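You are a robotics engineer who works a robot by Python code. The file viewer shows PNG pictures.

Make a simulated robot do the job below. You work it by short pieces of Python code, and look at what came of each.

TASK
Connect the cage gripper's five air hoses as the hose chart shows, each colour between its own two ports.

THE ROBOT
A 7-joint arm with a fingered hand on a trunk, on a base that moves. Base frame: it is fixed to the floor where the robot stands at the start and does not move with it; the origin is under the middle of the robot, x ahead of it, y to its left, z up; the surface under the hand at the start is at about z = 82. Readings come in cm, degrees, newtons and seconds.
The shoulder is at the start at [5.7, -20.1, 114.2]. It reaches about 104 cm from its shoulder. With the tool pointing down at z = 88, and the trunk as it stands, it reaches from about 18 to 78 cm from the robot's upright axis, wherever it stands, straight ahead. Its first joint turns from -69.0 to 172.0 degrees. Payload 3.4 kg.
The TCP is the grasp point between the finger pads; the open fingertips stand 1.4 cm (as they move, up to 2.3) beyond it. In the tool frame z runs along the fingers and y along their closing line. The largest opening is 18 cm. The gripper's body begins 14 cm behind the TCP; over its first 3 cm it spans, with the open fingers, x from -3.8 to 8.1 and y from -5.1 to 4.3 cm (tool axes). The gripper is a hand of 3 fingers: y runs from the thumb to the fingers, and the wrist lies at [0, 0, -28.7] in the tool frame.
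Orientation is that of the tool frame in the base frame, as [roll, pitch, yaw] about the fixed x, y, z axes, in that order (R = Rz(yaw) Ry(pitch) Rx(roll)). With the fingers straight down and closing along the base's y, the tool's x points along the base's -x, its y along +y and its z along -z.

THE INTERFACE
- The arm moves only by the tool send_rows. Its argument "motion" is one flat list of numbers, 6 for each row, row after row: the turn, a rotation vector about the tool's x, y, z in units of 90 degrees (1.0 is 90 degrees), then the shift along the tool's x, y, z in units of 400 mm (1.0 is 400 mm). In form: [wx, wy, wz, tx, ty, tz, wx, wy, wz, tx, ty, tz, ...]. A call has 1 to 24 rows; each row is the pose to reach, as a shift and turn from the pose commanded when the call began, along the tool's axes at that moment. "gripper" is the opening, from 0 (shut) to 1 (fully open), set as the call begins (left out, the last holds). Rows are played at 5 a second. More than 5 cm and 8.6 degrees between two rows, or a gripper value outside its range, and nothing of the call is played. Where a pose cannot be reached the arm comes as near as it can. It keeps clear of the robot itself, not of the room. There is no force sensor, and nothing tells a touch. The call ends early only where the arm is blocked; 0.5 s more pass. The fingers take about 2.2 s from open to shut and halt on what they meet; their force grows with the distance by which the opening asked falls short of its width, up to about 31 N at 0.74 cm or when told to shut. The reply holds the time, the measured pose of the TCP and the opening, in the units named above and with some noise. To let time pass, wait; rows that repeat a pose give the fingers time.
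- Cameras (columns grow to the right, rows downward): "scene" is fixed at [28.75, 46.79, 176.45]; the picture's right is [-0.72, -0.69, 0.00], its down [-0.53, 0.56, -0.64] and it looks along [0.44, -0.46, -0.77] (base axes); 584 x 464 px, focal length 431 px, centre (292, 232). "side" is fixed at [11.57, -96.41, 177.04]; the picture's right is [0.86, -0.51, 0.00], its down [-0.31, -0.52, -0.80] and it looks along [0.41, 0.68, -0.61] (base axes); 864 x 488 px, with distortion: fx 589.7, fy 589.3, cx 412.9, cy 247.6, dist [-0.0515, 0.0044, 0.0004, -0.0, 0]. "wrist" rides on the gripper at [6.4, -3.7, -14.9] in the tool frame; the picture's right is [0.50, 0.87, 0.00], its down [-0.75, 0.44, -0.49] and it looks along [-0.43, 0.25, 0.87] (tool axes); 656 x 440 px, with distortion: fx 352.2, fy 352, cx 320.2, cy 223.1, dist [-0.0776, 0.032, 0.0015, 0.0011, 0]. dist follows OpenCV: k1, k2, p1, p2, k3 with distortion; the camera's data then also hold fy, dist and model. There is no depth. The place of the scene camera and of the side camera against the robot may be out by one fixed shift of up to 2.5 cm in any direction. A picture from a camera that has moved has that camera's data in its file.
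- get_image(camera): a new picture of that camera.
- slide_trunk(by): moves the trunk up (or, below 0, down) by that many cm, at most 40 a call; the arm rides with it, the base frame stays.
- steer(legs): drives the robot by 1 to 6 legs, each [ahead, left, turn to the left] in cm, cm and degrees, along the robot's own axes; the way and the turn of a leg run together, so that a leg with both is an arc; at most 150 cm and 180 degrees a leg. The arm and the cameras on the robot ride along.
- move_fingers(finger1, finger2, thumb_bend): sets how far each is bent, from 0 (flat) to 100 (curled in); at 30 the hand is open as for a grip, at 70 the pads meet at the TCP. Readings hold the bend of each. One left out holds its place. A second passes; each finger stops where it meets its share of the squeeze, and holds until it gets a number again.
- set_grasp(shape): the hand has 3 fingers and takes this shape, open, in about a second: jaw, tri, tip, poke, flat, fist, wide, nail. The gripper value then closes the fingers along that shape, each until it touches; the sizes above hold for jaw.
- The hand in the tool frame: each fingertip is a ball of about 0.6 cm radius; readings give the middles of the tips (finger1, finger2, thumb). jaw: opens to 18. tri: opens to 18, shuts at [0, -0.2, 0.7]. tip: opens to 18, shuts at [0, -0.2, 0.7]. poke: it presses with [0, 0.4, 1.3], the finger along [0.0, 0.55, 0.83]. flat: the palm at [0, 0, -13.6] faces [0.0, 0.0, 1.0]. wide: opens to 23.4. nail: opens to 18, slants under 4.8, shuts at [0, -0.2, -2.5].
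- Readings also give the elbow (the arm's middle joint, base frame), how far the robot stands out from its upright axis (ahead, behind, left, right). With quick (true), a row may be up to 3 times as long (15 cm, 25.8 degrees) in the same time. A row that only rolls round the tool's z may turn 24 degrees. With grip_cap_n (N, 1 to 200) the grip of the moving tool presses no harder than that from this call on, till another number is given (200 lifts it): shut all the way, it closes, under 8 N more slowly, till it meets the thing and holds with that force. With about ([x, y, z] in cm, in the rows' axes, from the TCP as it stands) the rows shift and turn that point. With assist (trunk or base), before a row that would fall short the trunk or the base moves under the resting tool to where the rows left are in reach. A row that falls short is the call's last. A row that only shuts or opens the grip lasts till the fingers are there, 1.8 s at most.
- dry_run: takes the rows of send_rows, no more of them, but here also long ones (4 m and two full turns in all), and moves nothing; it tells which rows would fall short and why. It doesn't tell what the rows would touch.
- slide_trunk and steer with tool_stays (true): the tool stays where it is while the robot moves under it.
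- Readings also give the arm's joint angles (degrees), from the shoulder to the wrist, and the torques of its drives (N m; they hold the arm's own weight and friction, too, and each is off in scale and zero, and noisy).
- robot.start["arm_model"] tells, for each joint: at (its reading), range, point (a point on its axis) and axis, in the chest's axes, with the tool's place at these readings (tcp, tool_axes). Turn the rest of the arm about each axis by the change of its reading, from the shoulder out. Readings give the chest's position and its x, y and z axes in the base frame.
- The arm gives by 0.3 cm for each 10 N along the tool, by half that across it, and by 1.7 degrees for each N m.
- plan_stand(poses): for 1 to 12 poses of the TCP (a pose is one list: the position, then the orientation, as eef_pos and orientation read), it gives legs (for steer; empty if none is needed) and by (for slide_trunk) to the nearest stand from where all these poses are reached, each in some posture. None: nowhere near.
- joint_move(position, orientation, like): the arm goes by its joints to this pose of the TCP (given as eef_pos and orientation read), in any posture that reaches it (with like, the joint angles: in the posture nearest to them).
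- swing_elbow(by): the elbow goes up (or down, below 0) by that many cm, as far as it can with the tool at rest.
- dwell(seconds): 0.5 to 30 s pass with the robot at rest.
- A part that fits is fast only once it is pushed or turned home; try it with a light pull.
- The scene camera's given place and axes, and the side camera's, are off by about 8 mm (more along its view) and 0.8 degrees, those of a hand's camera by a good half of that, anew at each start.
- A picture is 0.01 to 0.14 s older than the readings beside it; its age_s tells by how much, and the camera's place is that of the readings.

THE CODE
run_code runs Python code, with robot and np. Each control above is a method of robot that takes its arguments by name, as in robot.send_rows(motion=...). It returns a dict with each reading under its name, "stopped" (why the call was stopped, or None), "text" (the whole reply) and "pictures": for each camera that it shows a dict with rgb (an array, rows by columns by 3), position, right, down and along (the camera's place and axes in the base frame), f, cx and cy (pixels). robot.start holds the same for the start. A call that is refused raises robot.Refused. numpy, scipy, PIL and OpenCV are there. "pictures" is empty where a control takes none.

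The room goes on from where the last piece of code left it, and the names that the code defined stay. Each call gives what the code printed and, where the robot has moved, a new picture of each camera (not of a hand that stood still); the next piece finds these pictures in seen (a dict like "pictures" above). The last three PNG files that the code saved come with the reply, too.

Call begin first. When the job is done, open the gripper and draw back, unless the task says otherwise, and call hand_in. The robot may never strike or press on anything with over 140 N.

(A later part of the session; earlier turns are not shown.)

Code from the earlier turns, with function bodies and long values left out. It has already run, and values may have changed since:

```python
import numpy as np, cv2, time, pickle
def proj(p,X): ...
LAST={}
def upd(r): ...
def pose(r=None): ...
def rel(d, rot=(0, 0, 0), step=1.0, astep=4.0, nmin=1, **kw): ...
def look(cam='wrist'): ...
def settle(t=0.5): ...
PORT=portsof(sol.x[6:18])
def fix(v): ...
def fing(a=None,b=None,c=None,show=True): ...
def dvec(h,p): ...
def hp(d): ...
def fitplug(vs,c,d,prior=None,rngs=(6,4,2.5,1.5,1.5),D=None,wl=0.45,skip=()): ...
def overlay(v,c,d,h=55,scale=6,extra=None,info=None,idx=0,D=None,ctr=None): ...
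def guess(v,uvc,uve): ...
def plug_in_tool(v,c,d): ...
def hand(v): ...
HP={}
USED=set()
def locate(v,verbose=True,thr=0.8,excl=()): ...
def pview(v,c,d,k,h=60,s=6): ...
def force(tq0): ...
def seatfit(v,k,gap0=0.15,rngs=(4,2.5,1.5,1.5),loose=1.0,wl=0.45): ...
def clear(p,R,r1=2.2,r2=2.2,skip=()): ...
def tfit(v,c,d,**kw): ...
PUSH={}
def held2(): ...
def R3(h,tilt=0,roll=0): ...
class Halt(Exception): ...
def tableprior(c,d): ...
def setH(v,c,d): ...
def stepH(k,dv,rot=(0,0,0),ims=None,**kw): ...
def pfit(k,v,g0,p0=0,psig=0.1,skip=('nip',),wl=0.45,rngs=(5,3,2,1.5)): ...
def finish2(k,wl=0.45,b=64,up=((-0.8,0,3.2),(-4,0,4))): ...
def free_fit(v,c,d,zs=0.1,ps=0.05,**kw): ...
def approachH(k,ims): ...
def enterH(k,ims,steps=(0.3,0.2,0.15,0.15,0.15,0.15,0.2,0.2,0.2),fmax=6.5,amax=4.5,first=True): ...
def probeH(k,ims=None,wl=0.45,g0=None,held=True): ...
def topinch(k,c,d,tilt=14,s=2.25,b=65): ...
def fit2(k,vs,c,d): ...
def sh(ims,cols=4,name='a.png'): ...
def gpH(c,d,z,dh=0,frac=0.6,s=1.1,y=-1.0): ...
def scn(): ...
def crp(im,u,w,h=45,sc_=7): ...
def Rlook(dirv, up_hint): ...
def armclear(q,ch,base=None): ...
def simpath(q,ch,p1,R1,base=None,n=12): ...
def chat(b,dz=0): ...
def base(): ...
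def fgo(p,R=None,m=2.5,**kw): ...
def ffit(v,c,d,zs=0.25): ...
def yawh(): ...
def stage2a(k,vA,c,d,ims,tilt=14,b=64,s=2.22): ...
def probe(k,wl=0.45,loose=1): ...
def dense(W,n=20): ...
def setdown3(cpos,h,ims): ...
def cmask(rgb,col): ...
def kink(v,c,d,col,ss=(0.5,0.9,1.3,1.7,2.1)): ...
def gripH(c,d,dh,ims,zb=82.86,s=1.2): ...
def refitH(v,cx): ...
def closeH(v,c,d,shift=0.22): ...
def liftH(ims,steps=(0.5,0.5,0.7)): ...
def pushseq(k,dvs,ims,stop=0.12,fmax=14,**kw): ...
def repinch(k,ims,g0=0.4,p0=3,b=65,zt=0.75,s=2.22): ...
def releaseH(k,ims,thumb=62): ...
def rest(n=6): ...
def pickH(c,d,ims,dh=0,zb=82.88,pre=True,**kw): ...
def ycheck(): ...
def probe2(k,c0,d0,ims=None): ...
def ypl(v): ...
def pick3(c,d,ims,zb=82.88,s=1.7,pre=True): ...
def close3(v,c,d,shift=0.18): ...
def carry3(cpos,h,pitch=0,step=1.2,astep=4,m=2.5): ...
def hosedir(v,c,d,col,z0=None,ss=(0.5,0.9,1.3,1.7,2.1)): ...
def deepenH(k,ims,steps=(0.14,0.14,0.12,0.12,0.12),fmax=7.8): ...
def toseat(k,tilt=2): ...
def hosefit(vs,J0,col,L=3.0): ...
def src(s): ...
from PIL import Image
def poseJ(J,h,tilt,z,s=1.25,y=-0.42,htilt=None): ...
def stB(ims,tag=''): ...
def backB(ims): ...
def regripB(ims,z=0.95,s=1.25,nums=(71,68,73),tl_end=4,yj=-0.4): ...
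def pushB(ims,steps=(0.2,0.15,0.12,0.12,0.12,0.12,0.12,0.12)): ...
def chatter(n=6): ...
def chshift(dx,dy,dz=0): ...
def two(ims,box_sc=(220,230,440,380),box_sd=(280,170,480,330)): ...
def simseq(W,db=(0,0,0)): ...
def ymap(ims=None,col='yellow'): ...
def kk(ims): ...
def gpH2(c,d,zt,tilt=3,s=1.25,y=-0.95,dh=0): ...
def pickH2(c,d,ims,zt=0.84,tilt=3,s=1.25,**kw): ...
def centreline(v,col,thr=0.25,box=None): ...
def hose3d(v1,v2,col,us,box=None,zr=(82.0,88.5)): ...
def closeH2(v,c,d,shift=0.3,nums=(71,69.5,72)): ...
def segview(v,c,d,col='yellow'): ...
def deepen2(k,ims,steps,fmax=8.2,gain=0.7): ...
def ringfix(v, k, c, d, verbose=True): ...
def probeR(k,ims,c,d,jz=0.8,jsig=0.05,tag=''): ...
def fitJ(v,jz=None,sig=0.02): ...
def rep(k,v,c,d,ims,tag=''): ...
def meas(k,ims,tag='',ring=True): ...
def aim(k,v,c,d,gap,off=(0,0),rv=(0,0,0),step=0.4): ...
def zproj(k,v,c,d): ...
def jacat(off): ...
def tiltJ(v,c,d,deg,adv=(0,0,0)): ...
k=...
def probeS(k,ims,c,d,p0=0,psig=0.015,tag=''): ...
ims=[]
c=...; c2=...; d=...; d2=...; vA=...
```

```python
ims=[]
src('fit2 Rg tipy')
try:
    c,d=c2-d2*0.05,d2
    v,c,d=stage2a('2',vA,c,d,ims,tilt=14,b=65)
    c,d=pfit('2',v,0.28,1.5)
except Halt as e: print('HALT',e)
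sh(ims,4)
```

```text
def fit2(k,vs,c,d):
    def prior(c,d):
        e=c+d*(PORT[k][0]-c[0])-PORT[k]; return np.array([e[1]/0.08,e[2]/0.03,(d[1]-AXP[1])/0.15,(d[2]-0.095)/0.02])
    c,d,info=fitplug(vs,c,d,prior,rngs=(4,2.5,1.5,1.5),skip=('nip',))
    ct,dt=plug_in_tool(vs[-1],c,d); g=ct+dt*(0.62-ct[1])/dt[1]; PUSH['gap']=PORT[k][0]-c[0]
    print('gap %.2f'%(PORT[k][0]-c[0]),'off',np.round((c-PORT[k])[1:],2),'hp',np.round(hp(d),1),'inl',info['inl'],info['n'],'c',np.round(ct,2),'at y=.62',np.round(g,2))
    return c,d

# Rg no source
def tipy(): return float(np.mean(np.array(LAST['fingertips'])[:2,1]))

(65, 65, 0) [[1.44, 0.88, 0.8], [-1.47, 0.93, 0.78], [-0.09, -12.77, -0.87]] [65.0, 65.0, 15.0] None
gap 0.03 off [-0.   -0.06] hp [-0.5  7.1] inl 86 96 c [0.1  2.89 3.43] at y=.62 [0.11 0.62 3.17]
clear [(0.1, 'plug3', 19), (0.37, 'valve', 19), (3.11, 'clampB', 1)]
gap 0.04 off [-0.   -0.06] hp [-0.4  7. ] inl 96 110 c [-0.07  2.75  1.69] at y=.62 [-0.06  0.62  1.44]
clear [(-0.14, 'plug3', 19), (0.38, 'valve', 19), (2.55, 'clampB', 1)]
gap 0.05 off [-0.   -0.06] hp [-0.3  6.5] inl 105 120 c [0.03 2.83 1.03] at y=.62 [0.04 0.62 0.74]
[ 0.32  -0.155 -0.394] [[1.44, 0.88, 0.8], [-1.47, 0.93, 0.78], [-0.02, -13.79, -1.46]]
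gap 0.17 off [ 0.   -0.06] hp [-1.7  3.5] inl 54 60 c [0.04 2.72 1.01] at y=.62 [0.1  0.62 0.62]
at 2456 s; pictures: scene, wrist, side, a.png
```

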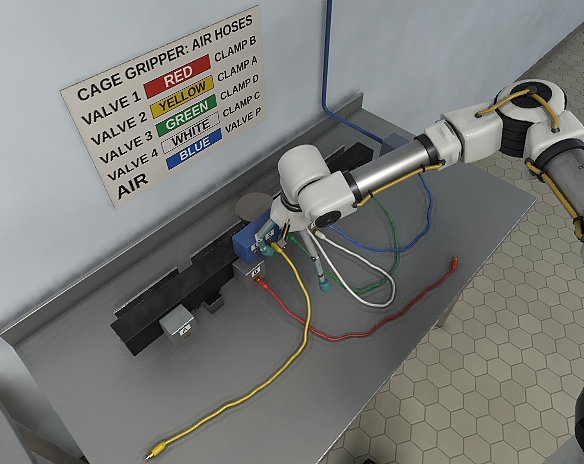

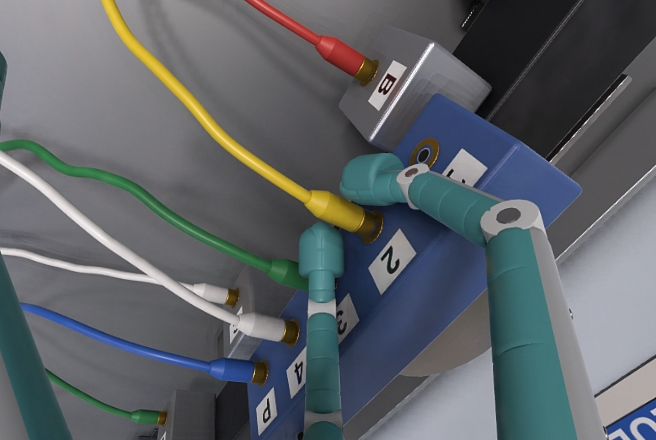

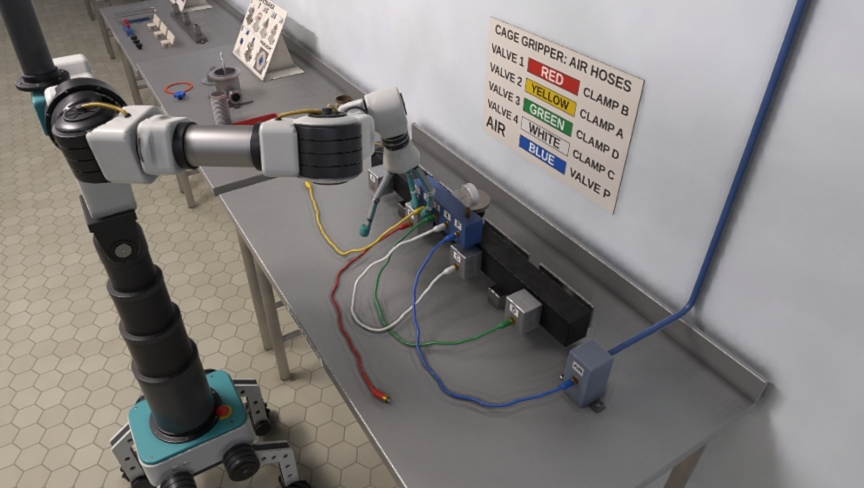

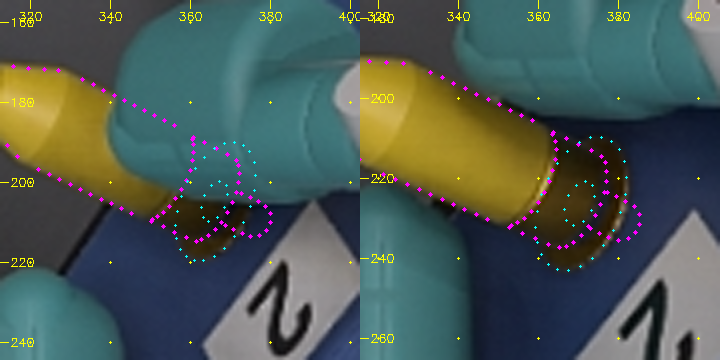

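```python
ims=[]
try:
    im=np.clip((v['rgb']/255.)**0.6*255*1.15,0,255).astype(np.uint8); ims.append(cv2.resize(np.ascontiguousarray(im[185:275,315:405]),None,fx=4,fy=4,interpolation=cv2.INTER_CUBIC))
    PUSH['tq0']=np.array(LAST['joint torques']); fing(70,70); settle(); v,c,d=probe('2'); ims.append(pview(v,c,d,'2',45,4))
    if not held2(): raise Halt('pinch')
    v,c,d=pushseq('2',[[0.35,0,0.14],[0.4,0,0.10]],ims,stop=-1)
except Halt as e: print('HALT',e)
sh(ims,4)
```

```text
(70, 70, None) [[1.07, 0.4, 0.86], [-0.94, 0.42, 0.92], [-0.02, -13.79, -1.46]] [68.0, 68.0, 3.0] None
gap 0.14 inl 27 off [0.06 0.  ] hp [-1.   4.7] F [-3.6 -0.6 -1.1] tips [ 1.07  0.4   0.86 -0.94  0.42  0.92] s 2.17 piv [0.1  0.65] tcp [74.03  5.24 95.88]
gap 0.15 inl 28 off [0.05 0.  ] hp [-1.2  3.8] F [ 0.5 -0.2  1.1] tips [ 1.11  0.31  0.86 -0.95  0.25  0.87] s 2.11 piv [0.14 0.64] tcp [74.2   5.2  95.94]
gap 0.11 inl 27 off [0.06 0.01] hp [-0.5  4.2] F [3.7 0.4 0.9] tips [ 1.09 -0.03  0.73 -1.1   0.    0.8 ] s 2.14 piv [0.1  0.62] tcp [74.51  5.23 95.99]
at 2460 s; pictures: scene, wrist, side, a.png
```

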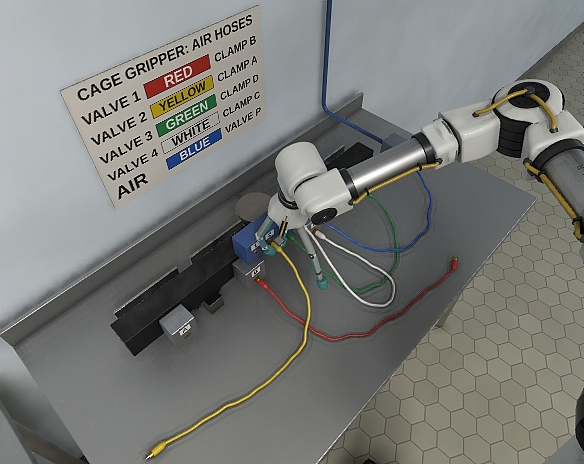

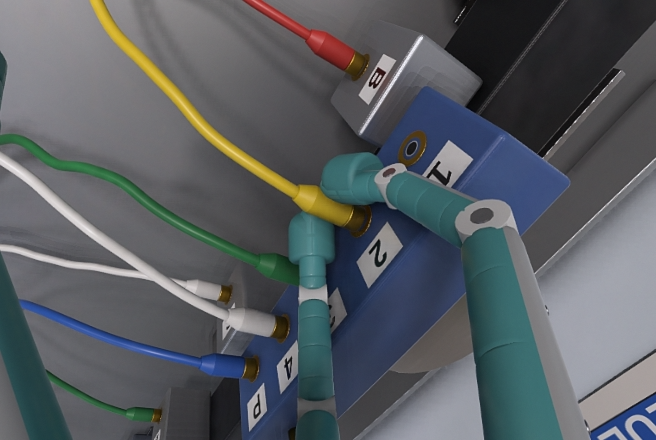

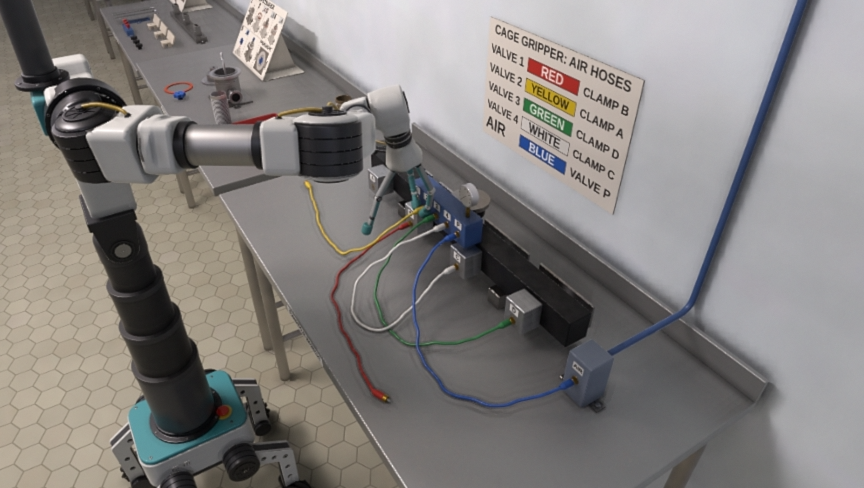

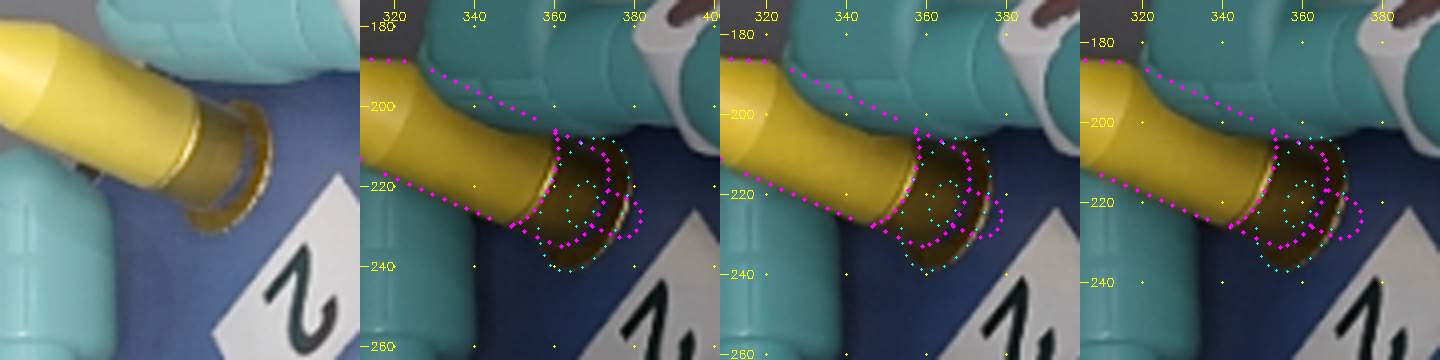

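```python
def bright(v,k,h=32,s=6,dx=-8,dy=-3):
    u=np.ravel(proj(v,PORT[k]))[:2].round().astype(int)+[dx,dy]; im=np.clip((v['rgb']/255.)**0.6*255*1.15,0,255).astype(np.uint8)
    return cv2.resize(np.ascontiguousarray(im[u[1]-h:u[1]+h,u[0]-h:u[0]+h]),None,fx=s,fy=s,interpolation=cv2.INTER_CUBIC)
def push2(k,dvs,ims,fmax=13.5):
    Fp=PUSH['F']
    for dv in dvs:
        rel(dv,step=0.25); settle(); v,c,d=probe(k); ims.append(bright(v,k))
        ct,dt=plug_in_tool(v,c,d); s_=ct[1]-v['tips'][:2,1].mean()
        if not held2(): print('grip changed'); break
        if PUSH['F']>fmax or s_<1.7 or PUSH['F']<Fp-0.4: break
        Fp=PUSH['F']
    return v,c,d
ims=[bright(v,'2')]
try:
    v,c,d=push2('2',[[0.35,0,0.10],[0.35,0,0.08],[0.3,0,0.04]],ims)
except Halt as e: print('HALT',e)
sh(ims,4)
```

```text
gap 0.12 inl 28 off [0.06 0.02] hp [-0.8  2.9] F [6.2 0.2 1.1] tips [ 1.07 -0.14  0.91 -1.07 -0.19  0.83] s 2.04 piv [0.12 0.56] tcp [74.75  5.23 96.02]
gap 0.08 inl 28 off [0.08 0.02] hp [-0.8  2.7] F [8.5 0.8 1.5] tips [ 1.04 -0.22  0.74 -0.99 -0.39  0.67] s 1.99 piv [0.07 0.57] tcp [74.97  5.28 96.07]
gap 0.06 inl 27 off [0.07 0.02] hp [-1.5  1.6] F [10.   0.5  1.1] tips [ 1.11 -0.48  0.76 -0.99 -0.46  0.65] s 1.99 piv [0.12 0.47] tcp [75.18  5.25 96.05]
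at 2464 s; pictures: scene, wrist, side, a.png
```

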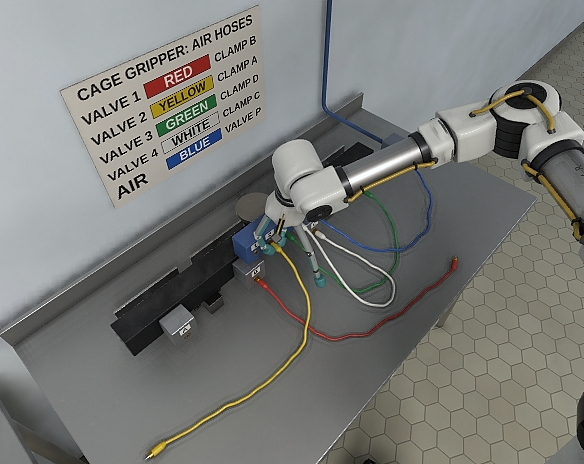

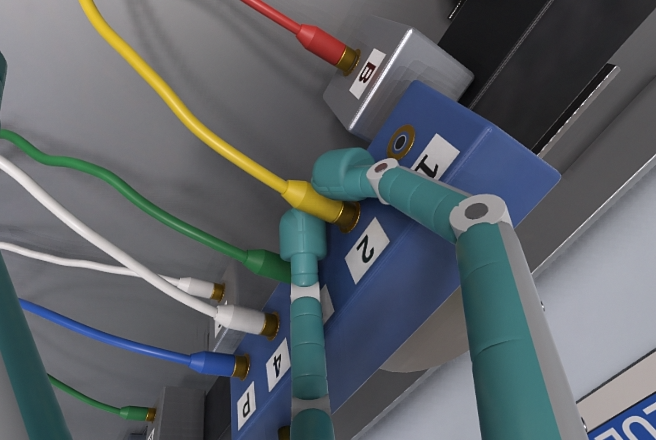

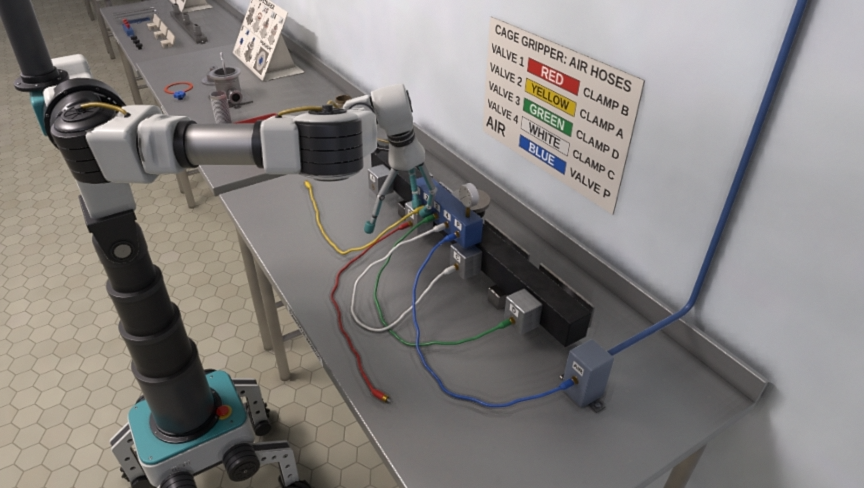

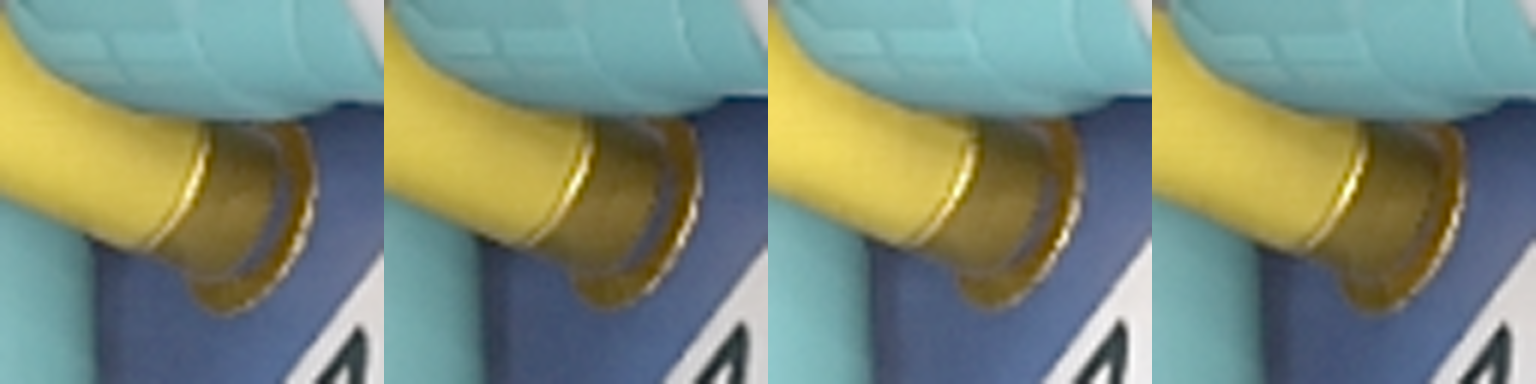

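```python
ims=[bright(v,'2')]
try:
    v,c,d=push2('2',[[0.25,-0.03,0.08],[0.22,0,0.04]],ims,fmax=12.8)
    ims.append(bright(v,'4'))
except Halt as e: print('HALT',e)
sh(ims,4)
```

```text
gap -0.06 inl 26 off [0.05 0.03] hp [-0.6  1.4] F [11.8  0.4  1.1] tips [ 1.09 -0.61  0.72 -1.01 -0.57  0.69] s 1.98 piv [0.09 0.52] tcp [75.4   5.24 96.15]
gap -0.05 inl 23 off [0.04 0.04] hp [-1.  -0.7] F [12.7  0.8  1.2] tips [ 0.91 -0.65  0.74 -0.92 -0.68  0.64] s 1.92 piv [0.07 0.52] tcp [75.51  5.26 96.25]
at 2466 s; pictures: scene, wrist, side, a.png
```

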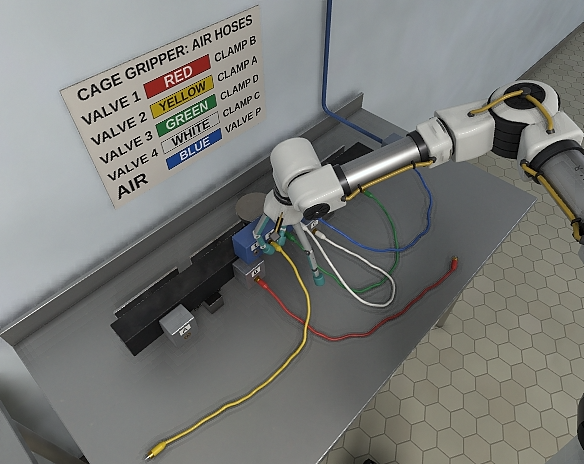

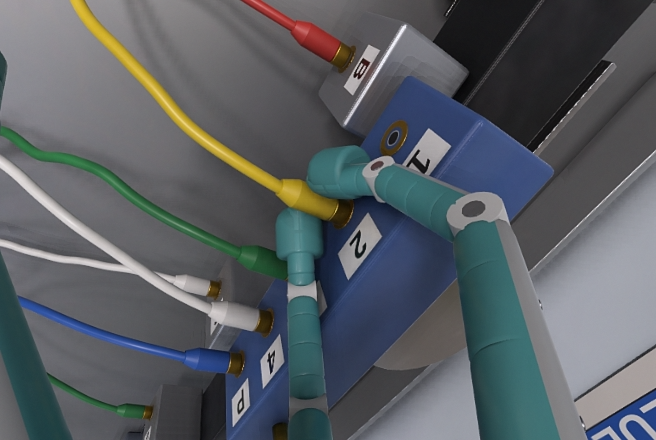

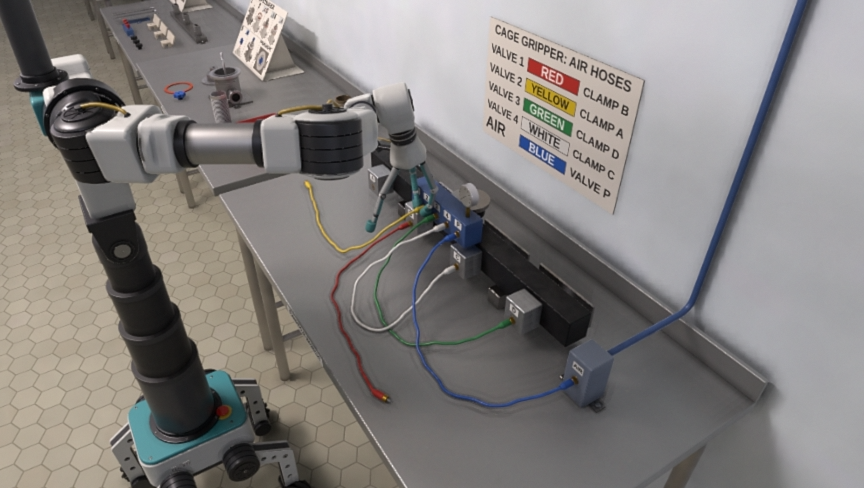

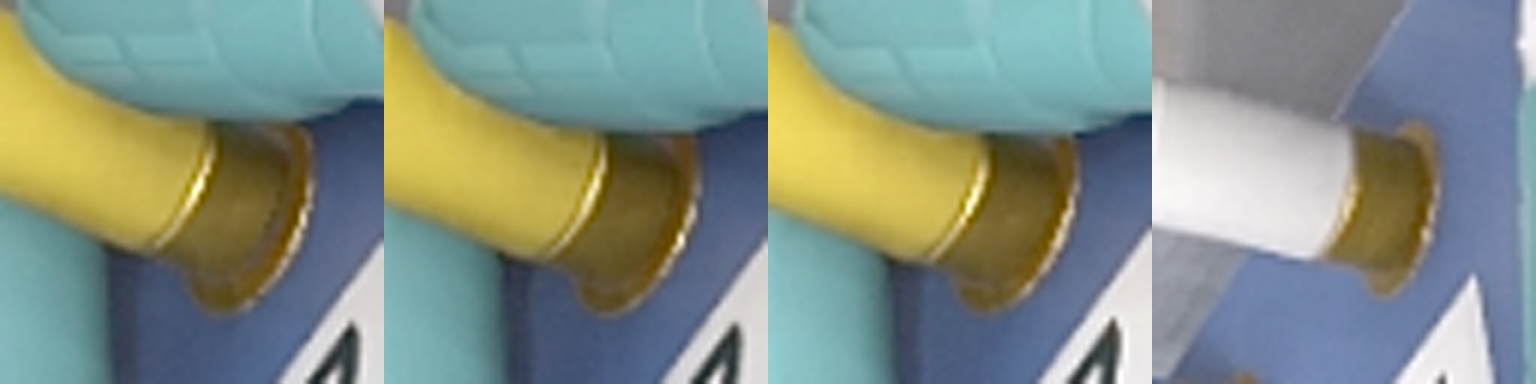

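```python
ims=[]
try:
    ims=finish2('2',b=65,up=((-0.8,0,3.2),)); settle(); v=fix(look()); ims=[cv2.resize(i,(384,384)) for i in ims]+[bright(v,'2'),bright(v,'4')]
    print(USED); seatfit(v,'2',0.03); seatfit(v,'4',0.03)
except Halt as e: print('HALT',e)
sh(ims,4)
```

```text
gap -0.10 inl 24 off [0.01 0.04] hp [-0.5  1.1] F [-1.4  0.1  2.2] tips [ 1.16  0.18  0.92 -0.97  0.06  0.79] s 2.10 piv [0.04 0.81] tcp [74.54  5.24 96.28]
gap -0.08 inl 23 off [-0.    0.04] hp [-0.2 -0.3] F [-7.7 -0.3  2.8] tips [ 1.14  0.62  0.92 -1.02  0.6   0.94] s 2.21 piv [0.04 0.93] tcp [73.9   5.22 96.33]
gap -0.07 inl 28 off [0.05 0.02] hp [-0.2  0.9] F [ 0.2  0.3 -0.2] tips [ 1.49  0.87  0.75 -1.48  0.88  0.71] s 2.47 piv [0.06 1.03] tcp [73.35  5.25 96.29]
DONE 2 gaps -0.09559373977005237 -0.07784744873674754 -0.06572554186456614
{'4', 'D', 'C', '2', '3', 'AIR', 'P', 'B'}
  seat 2 gap -0.14 off [-0.059  0.031] hp [-0.508  0.264] inl 21 22
  seat 4 gap -0.10 off [-0.05  0.02] hp [-1.485  0.732] inl 40 40
at 2475 s; pictures: scene, wrist, side, a.png
```

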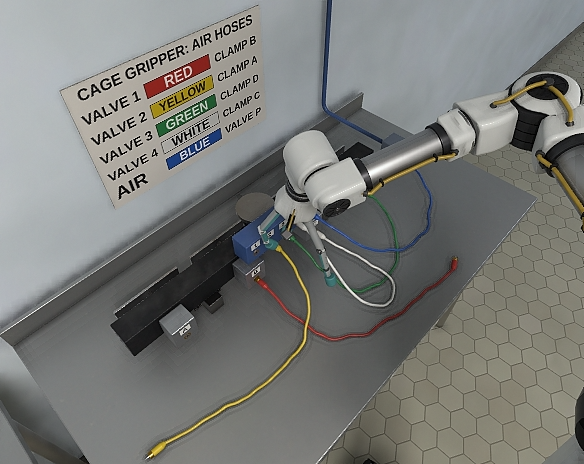

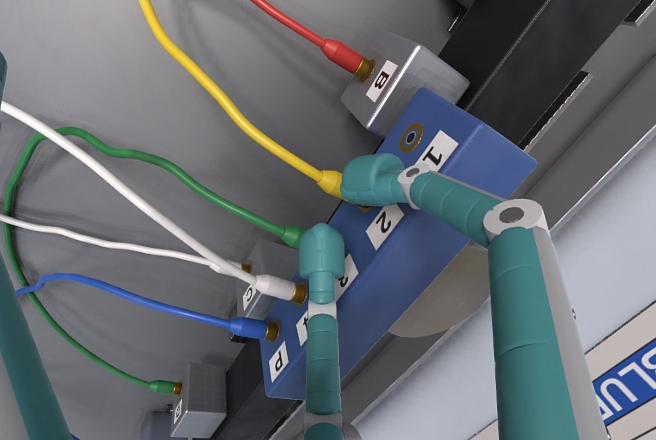

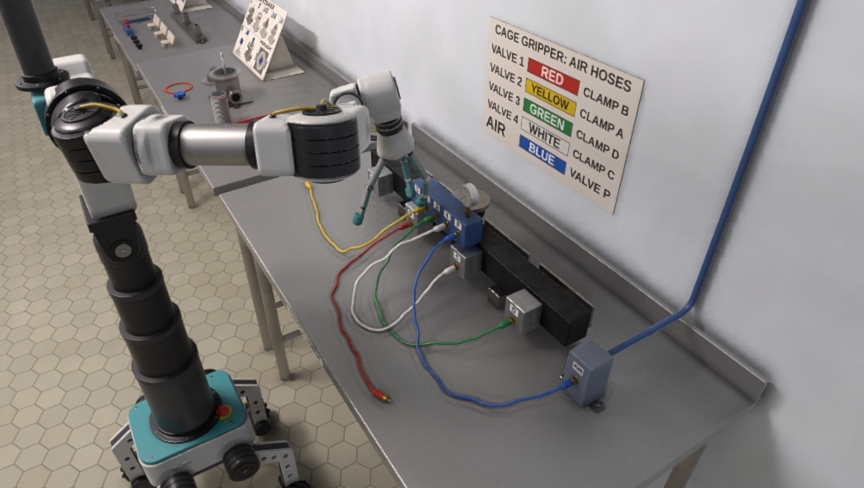

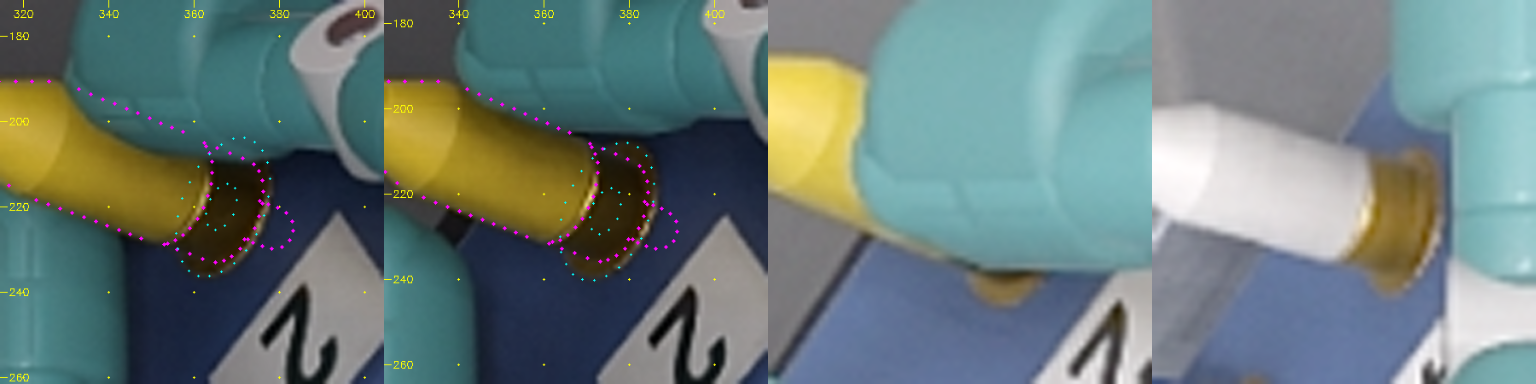

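```python
ims=[]
try:
    rel([-4,0,5],step=1.5); rel([-4,2,3],step=1.5); fing(69,69,62)
    upd(robot.steer(legs=[[0,16,0]])); print(base(),pose()[0],LAST['stopped'])
    if not fgo([61,50,93],R3(100),step=3,astep=7): raise Halt('m')
    rest(); v=fix(look())
except Halt as e: print('HALT',e)
```

```text
(69, 69, 62) [[0.66, 0.55, 0.66], [-0.63, 0.36, 0.75], [0.04, -3.65, 1.12]] [69.0, 69.0, 62.0] None
[ 9.93 39.43  0.2 ] [ 64.27  21.16 107.22] None
sim [  20.  -23.  -21.   99.  -12. -115.  172.] (6.2, 'top') 13.870
NOT REACHED [61, 50, 93] would fall short: row 1 (row 1: joint 3, 7 at its end (1 is at the shoulder); short by 13.5 cm and 71.0 degrees; another posture of the arm reaches the last pose; with assist the robot looks for a place from which the rows are in reach)
   at [ 64.3  21.2 107.2] [109.0, 51.2, -107.7, 126.7, 83.6, -76.7, 76.4] [37.59, -8.29, 139.02] [(24.2, 'top'), (35.7, 'wall')]
HALT m
at 2481 s; pictures: scene, wrist, side
```

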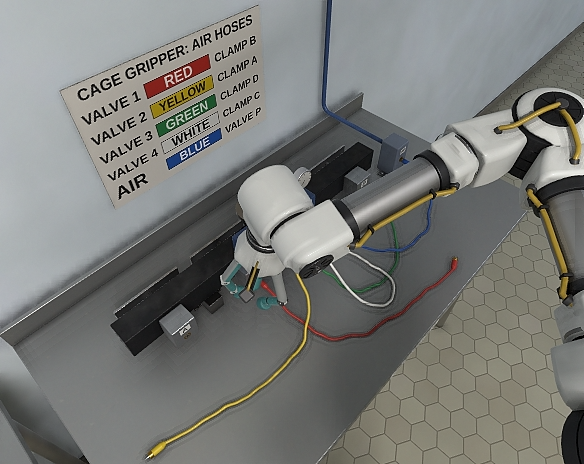

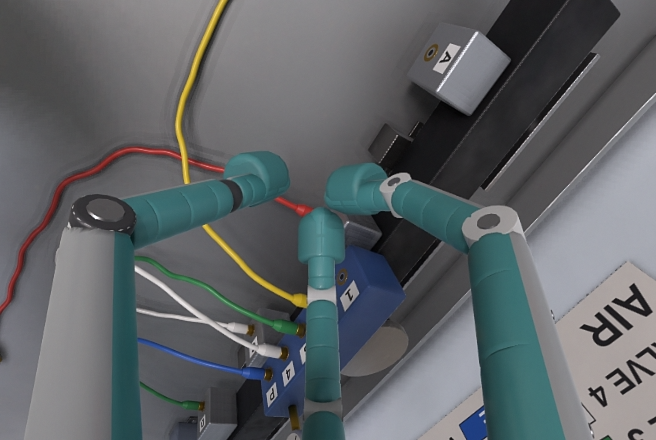

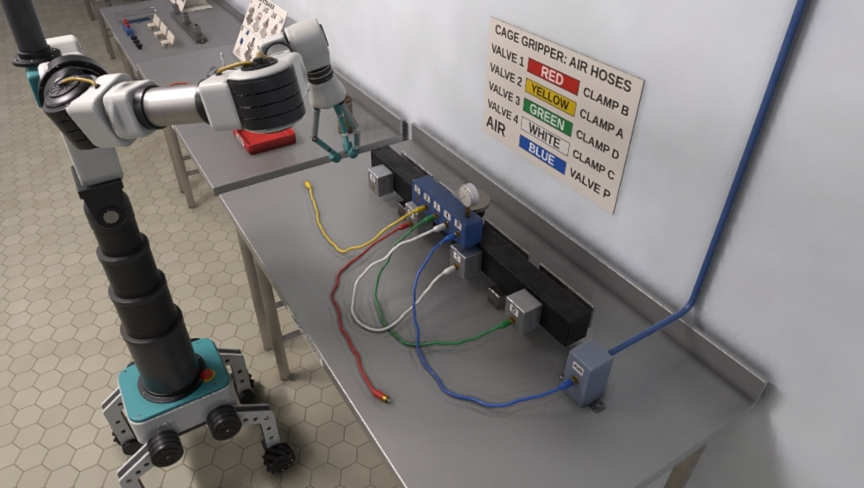

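```python
ims=[]
try:
    if not fgo([62,35,102],R3(0),step=3,astep=7): raise Halt('m')
    if not fgo([62.5,50,91],R3(95),step=3,astep=7): raise Halt('m')
    rest(); v=fix(look()); Image.fromarray(cv2.resize(v['rgb'][60:300,200:440],None,fx=4,fy=4,interpolation=cv2.INTER_CUBIC)).save('a.png')
except Halt as e: print('HALT',e)
```

```text
sim [ 102.   29. -105.  112.   96.  -78.   -9.] (19.0, 'top') 0.000
   at [ 62.   35.5 102.1] [102.9, 28.5, -105.4, 112.1, 96.4, -78.2, -8.3] [46.85, 3.92, 138.38] [(19.2, 'top'), (36.2, 'wall')]
sim [  91.    8. -108.   94.   89.  -72.  -98.] (8.0, 'top') 0.000
   at [62.7 51.  90.6] [89.8, 7.0, -107.8, 93.3, 88.1, -72.4, -97.6] [50.44, 17.86, 130.66] [(7.8, 'top'), (35.6, 'wall')]
at 2489 s; pictures: scene, wrist, side, a.png
```

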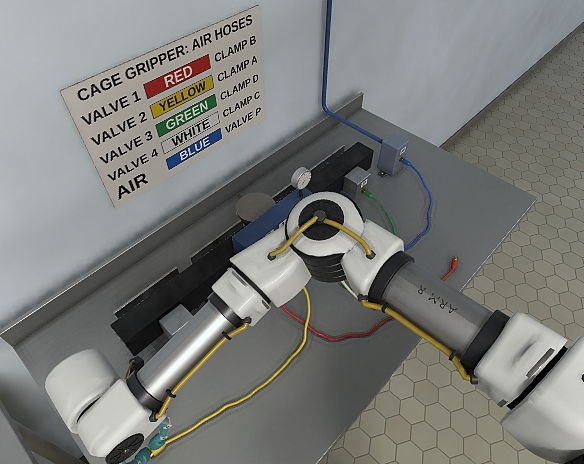

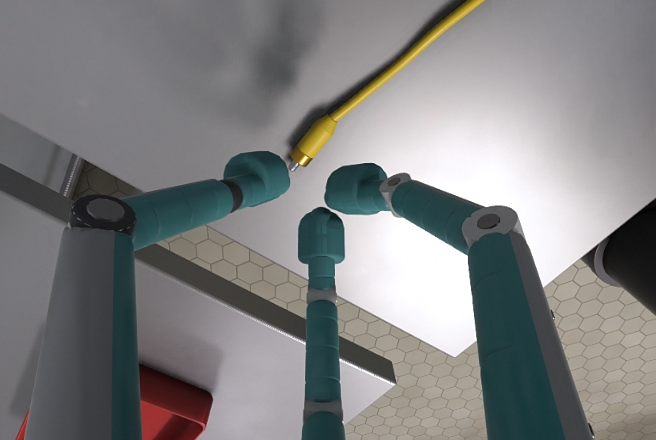

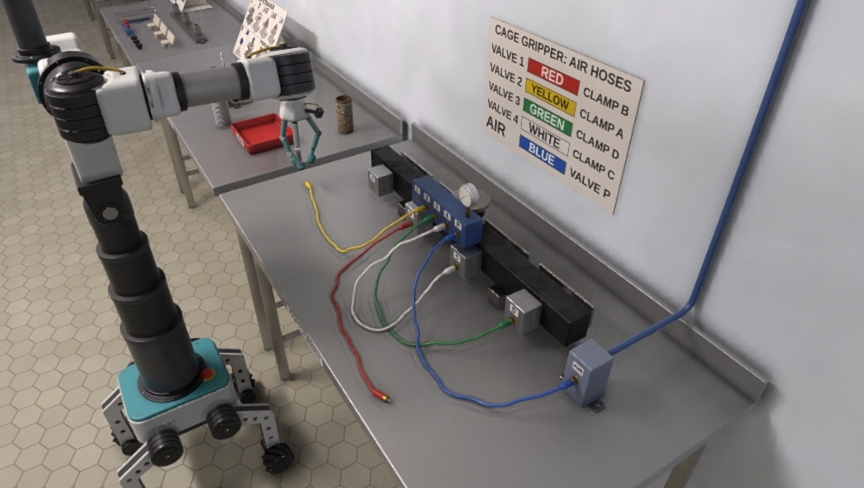

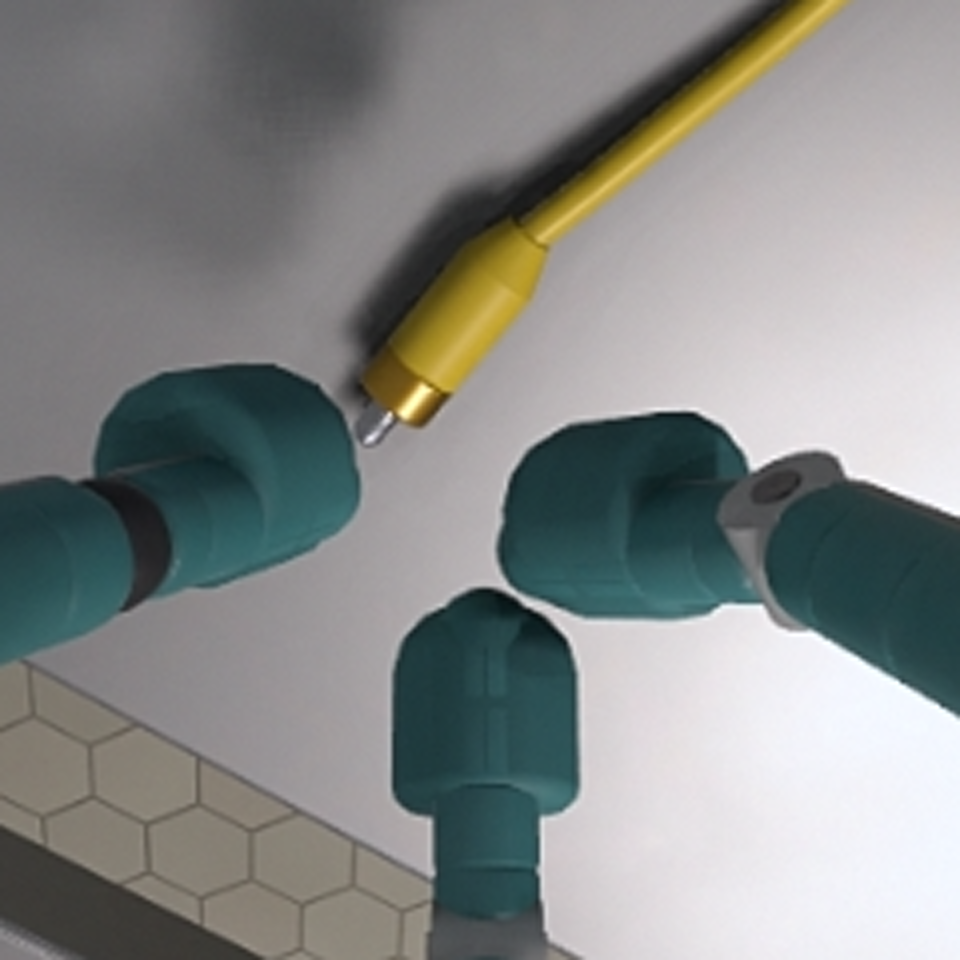

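```python
ims=[]
try:
    c,d=guess(v,(299,162),(334,117)); c,d=tfit(v,c,d,rngs=(4,2.5,1.5,1.5)); ims.append(overlay(v,c,d,70,4)); k0=kink(v,c,d,'yellow')
    fing(69,69,60,show=False)
    v,c,d=pick3(c,d,ims,zb=82.86,pre=False); k0=kink(v,c,d,'yellow')
    v,c,d=close3(v,c,d); ims.append(overlay(v,c,d,70,4)); cS,dS=c,d
    HP.update(c=np.array([-1.6,-0.7,1.0]),d=np.array([-1.,0,0]))
    rel([0,0,0.5],step=0.4); settle(); k1=kk(ims)
except Halt as e: print('HALT',e)
sh([cv2.resize(i,(500,500)) for i in ims],3)
```

```text
table plug [63.63  52.016 82.703] [86.025 -0.372] inl 58 60
kink -13.1 off0 0.05 [0.17 0.27 0.36 0.45 0.54] w [0.54 0.54 0.57 0.57 0.57]
clear [(12.58, 'clampA', 49), (13.17, 'beam', 42), (29.05, 'clampB', 49)]
table plug [63.587 51.908 82.707] [85.921 -0.189] inl 52 54
table plug [63.528 51.956 82.662] [85.729 -0.277] inl 57 60
  in tool (array([-1.734, -1.172,  1.953]), array([-1.   ,  0.001,  0.004])) tcp [62.224 50.317 84.613] [22.78, -0.61, 8.76, 0.64] [[0.66, 0.55, 0.66], [-0.63, 0.36, 0.75], [-0.04, -2.86, 0.75]]
table plug [63.612 51.927 82.705] [85.958 -0.602] inl 53 57
  in tool (array([-1.67 , -1.179,  0.913]), array([-1.   ,  0.005,  0.009])) tcp [62.308 50.352 83.616] [22.36, -1.07, 8.89, 0.33] [[0.66, 0.55, 0.66], [-0.63, 0.36, 0.75], [-0.04, -2.86, 0.75]]
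kink -12.5 off0 0.08 [0.19 0.29 0.37 0.46 0.55] w [0.57 0.6  0.6  0.57 0.57]
(71, 71, 70) [[0.46, 0.52, 0.66], [-0.52, 0.36, 0.49], [0.0, -1.45, 0.91]] [70.0, 70.0, 68.0] None
sep 2.06
table plug [62.985 52.031 82.705] [84.615 -0.278] inl 27 31
  grip in tool [-1.687 -0.501  0.986] [-1.    -0.019  0.005] joint [ 1.912 -0.433  0.969]
kink -4.3 [0.14 0.15 0.2  0.21 0.26]
at 2499 s; pictures: scene, wrist, side, a.png
```

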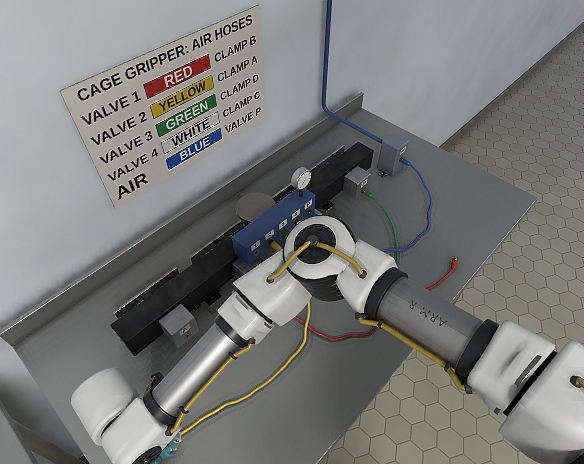

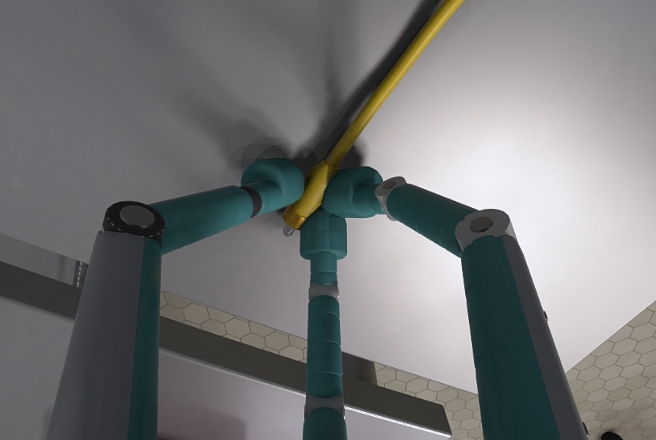

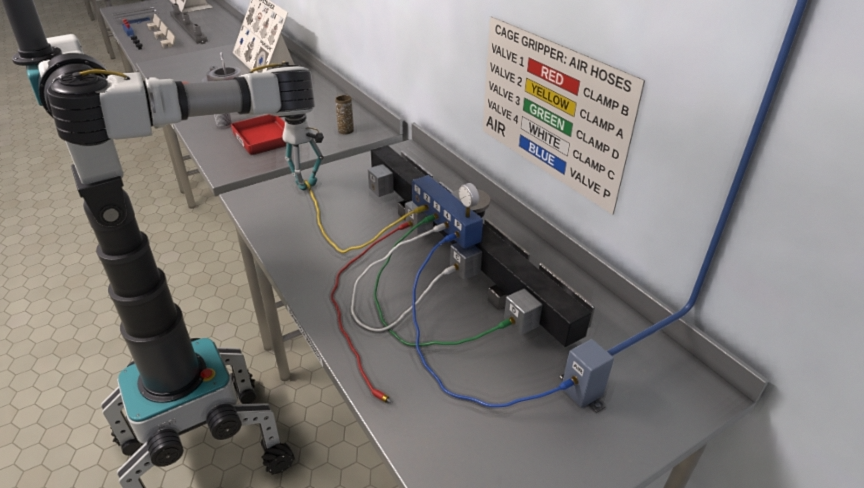

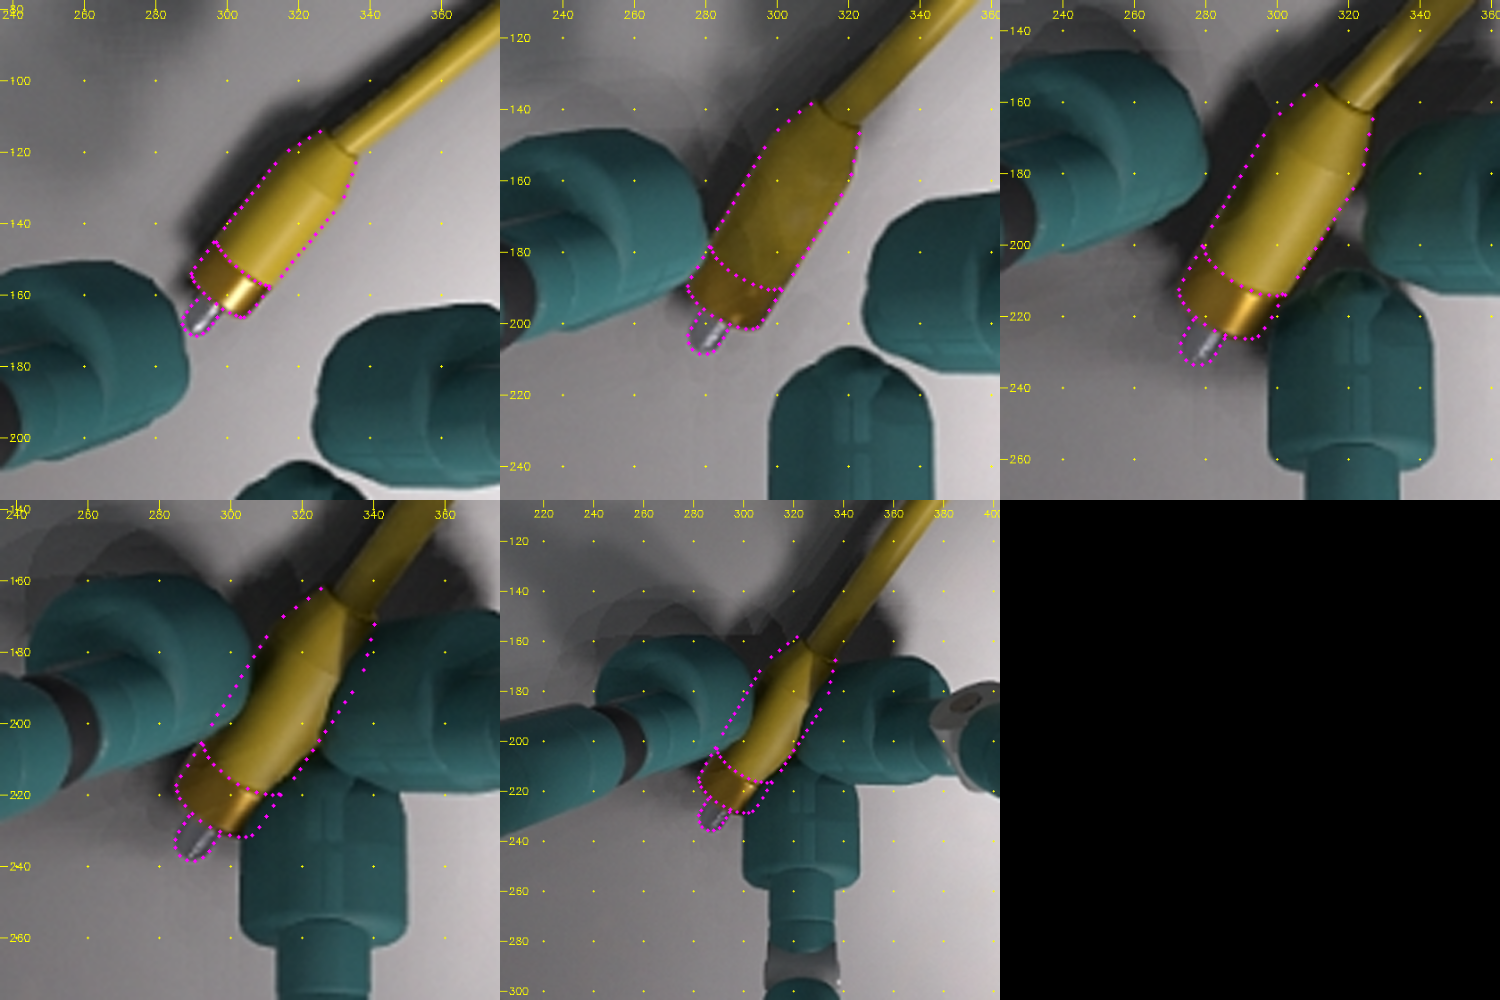

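```python
ims=[]
try:
    J=cS-3.6*dS; cn=J+3.6*dvec(77,0)+[0.3,0,0]
    carry3([cn[0],cn[1],83.15],77,0,step=0.4,m=0.3); kk(ims)
    carry3([cn[0],cn[1],82.82],77,0,step=0.4,m=0.3)
    fing(69,69,66,show=False); fing(69,69,61,show=False); settle()
    rel([-0.0,0,2.3],step=0.8); settle(); v=fix(look()); best=None
    for s_ in (0,-0.5,0.5):
        c,d,info=fitplug([v],np.array([cn[0],cn[1],82.68])+s_*dvec(77,0),dvec(77,0),tableprior,skip=('nip',)); print(c,hp(d),info['inl'])
        if best is None or info['inl']>best[0]: best=(info['inl'],c,d)
    _,c,d=best; ims.append(overlay(v,c,d,100,3)); kink(v,c,d,'yellow')
except Halt as e: print('HALT',e)
sh(ims,3)
```

```text
sim [  84.    6. -111.   90.   84.  -68.  -81.] (1.1, 'top') 0.000
   at [62.7 50.6 84.2] [84.5, 6.1, -110.8, 89.6, 83.4, -68.7, -80.8] [50.44, 18.82, 126.21] [(1.5, 'top'), (35.3, 'wall')]
   sep 1.94 [[0.44, 0.39, 0.75], [-0.46, 0.44, 0.8], [0.01, -1.52, 0.9]] [62.7 50.6 84.2]
kink -0.6 [0.09 0.11 0.11 0.12 0.11]
sim [  84.    6. -111.   89.   83.  -68.  -81.] (0.8, 'top') 0.000
   at [62.6 50.4 84. ] [84.2, 6.1, -110.9, 89.4, 83.2, -68.5, -80.9] [50.19, 18.47, 126.45] [(1.1, 'top'), (35.3, 'wall')]
   sep 1.94 [[0.44, 0.39, 0.75], [-0.46, 0.44, 0.8], [0.01, -1.52, 0.9]] [62.6 50.4 84. ]
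[64.229 51.83  82.645] [70.951 -0.166] 50
[64.181 51.679 82.657] [70.732  0.168] 31
[64.516 52.54  82.689] [70.238 -0.136] 30
kink 2.1 off0 0.00 [-0.01 -0.03 -0.04 -0.06 -0.07] w [0.54 0.54 0.54 0.54 0.54]
at 2507 s; pictures: scene, wrist, side, a.png
```

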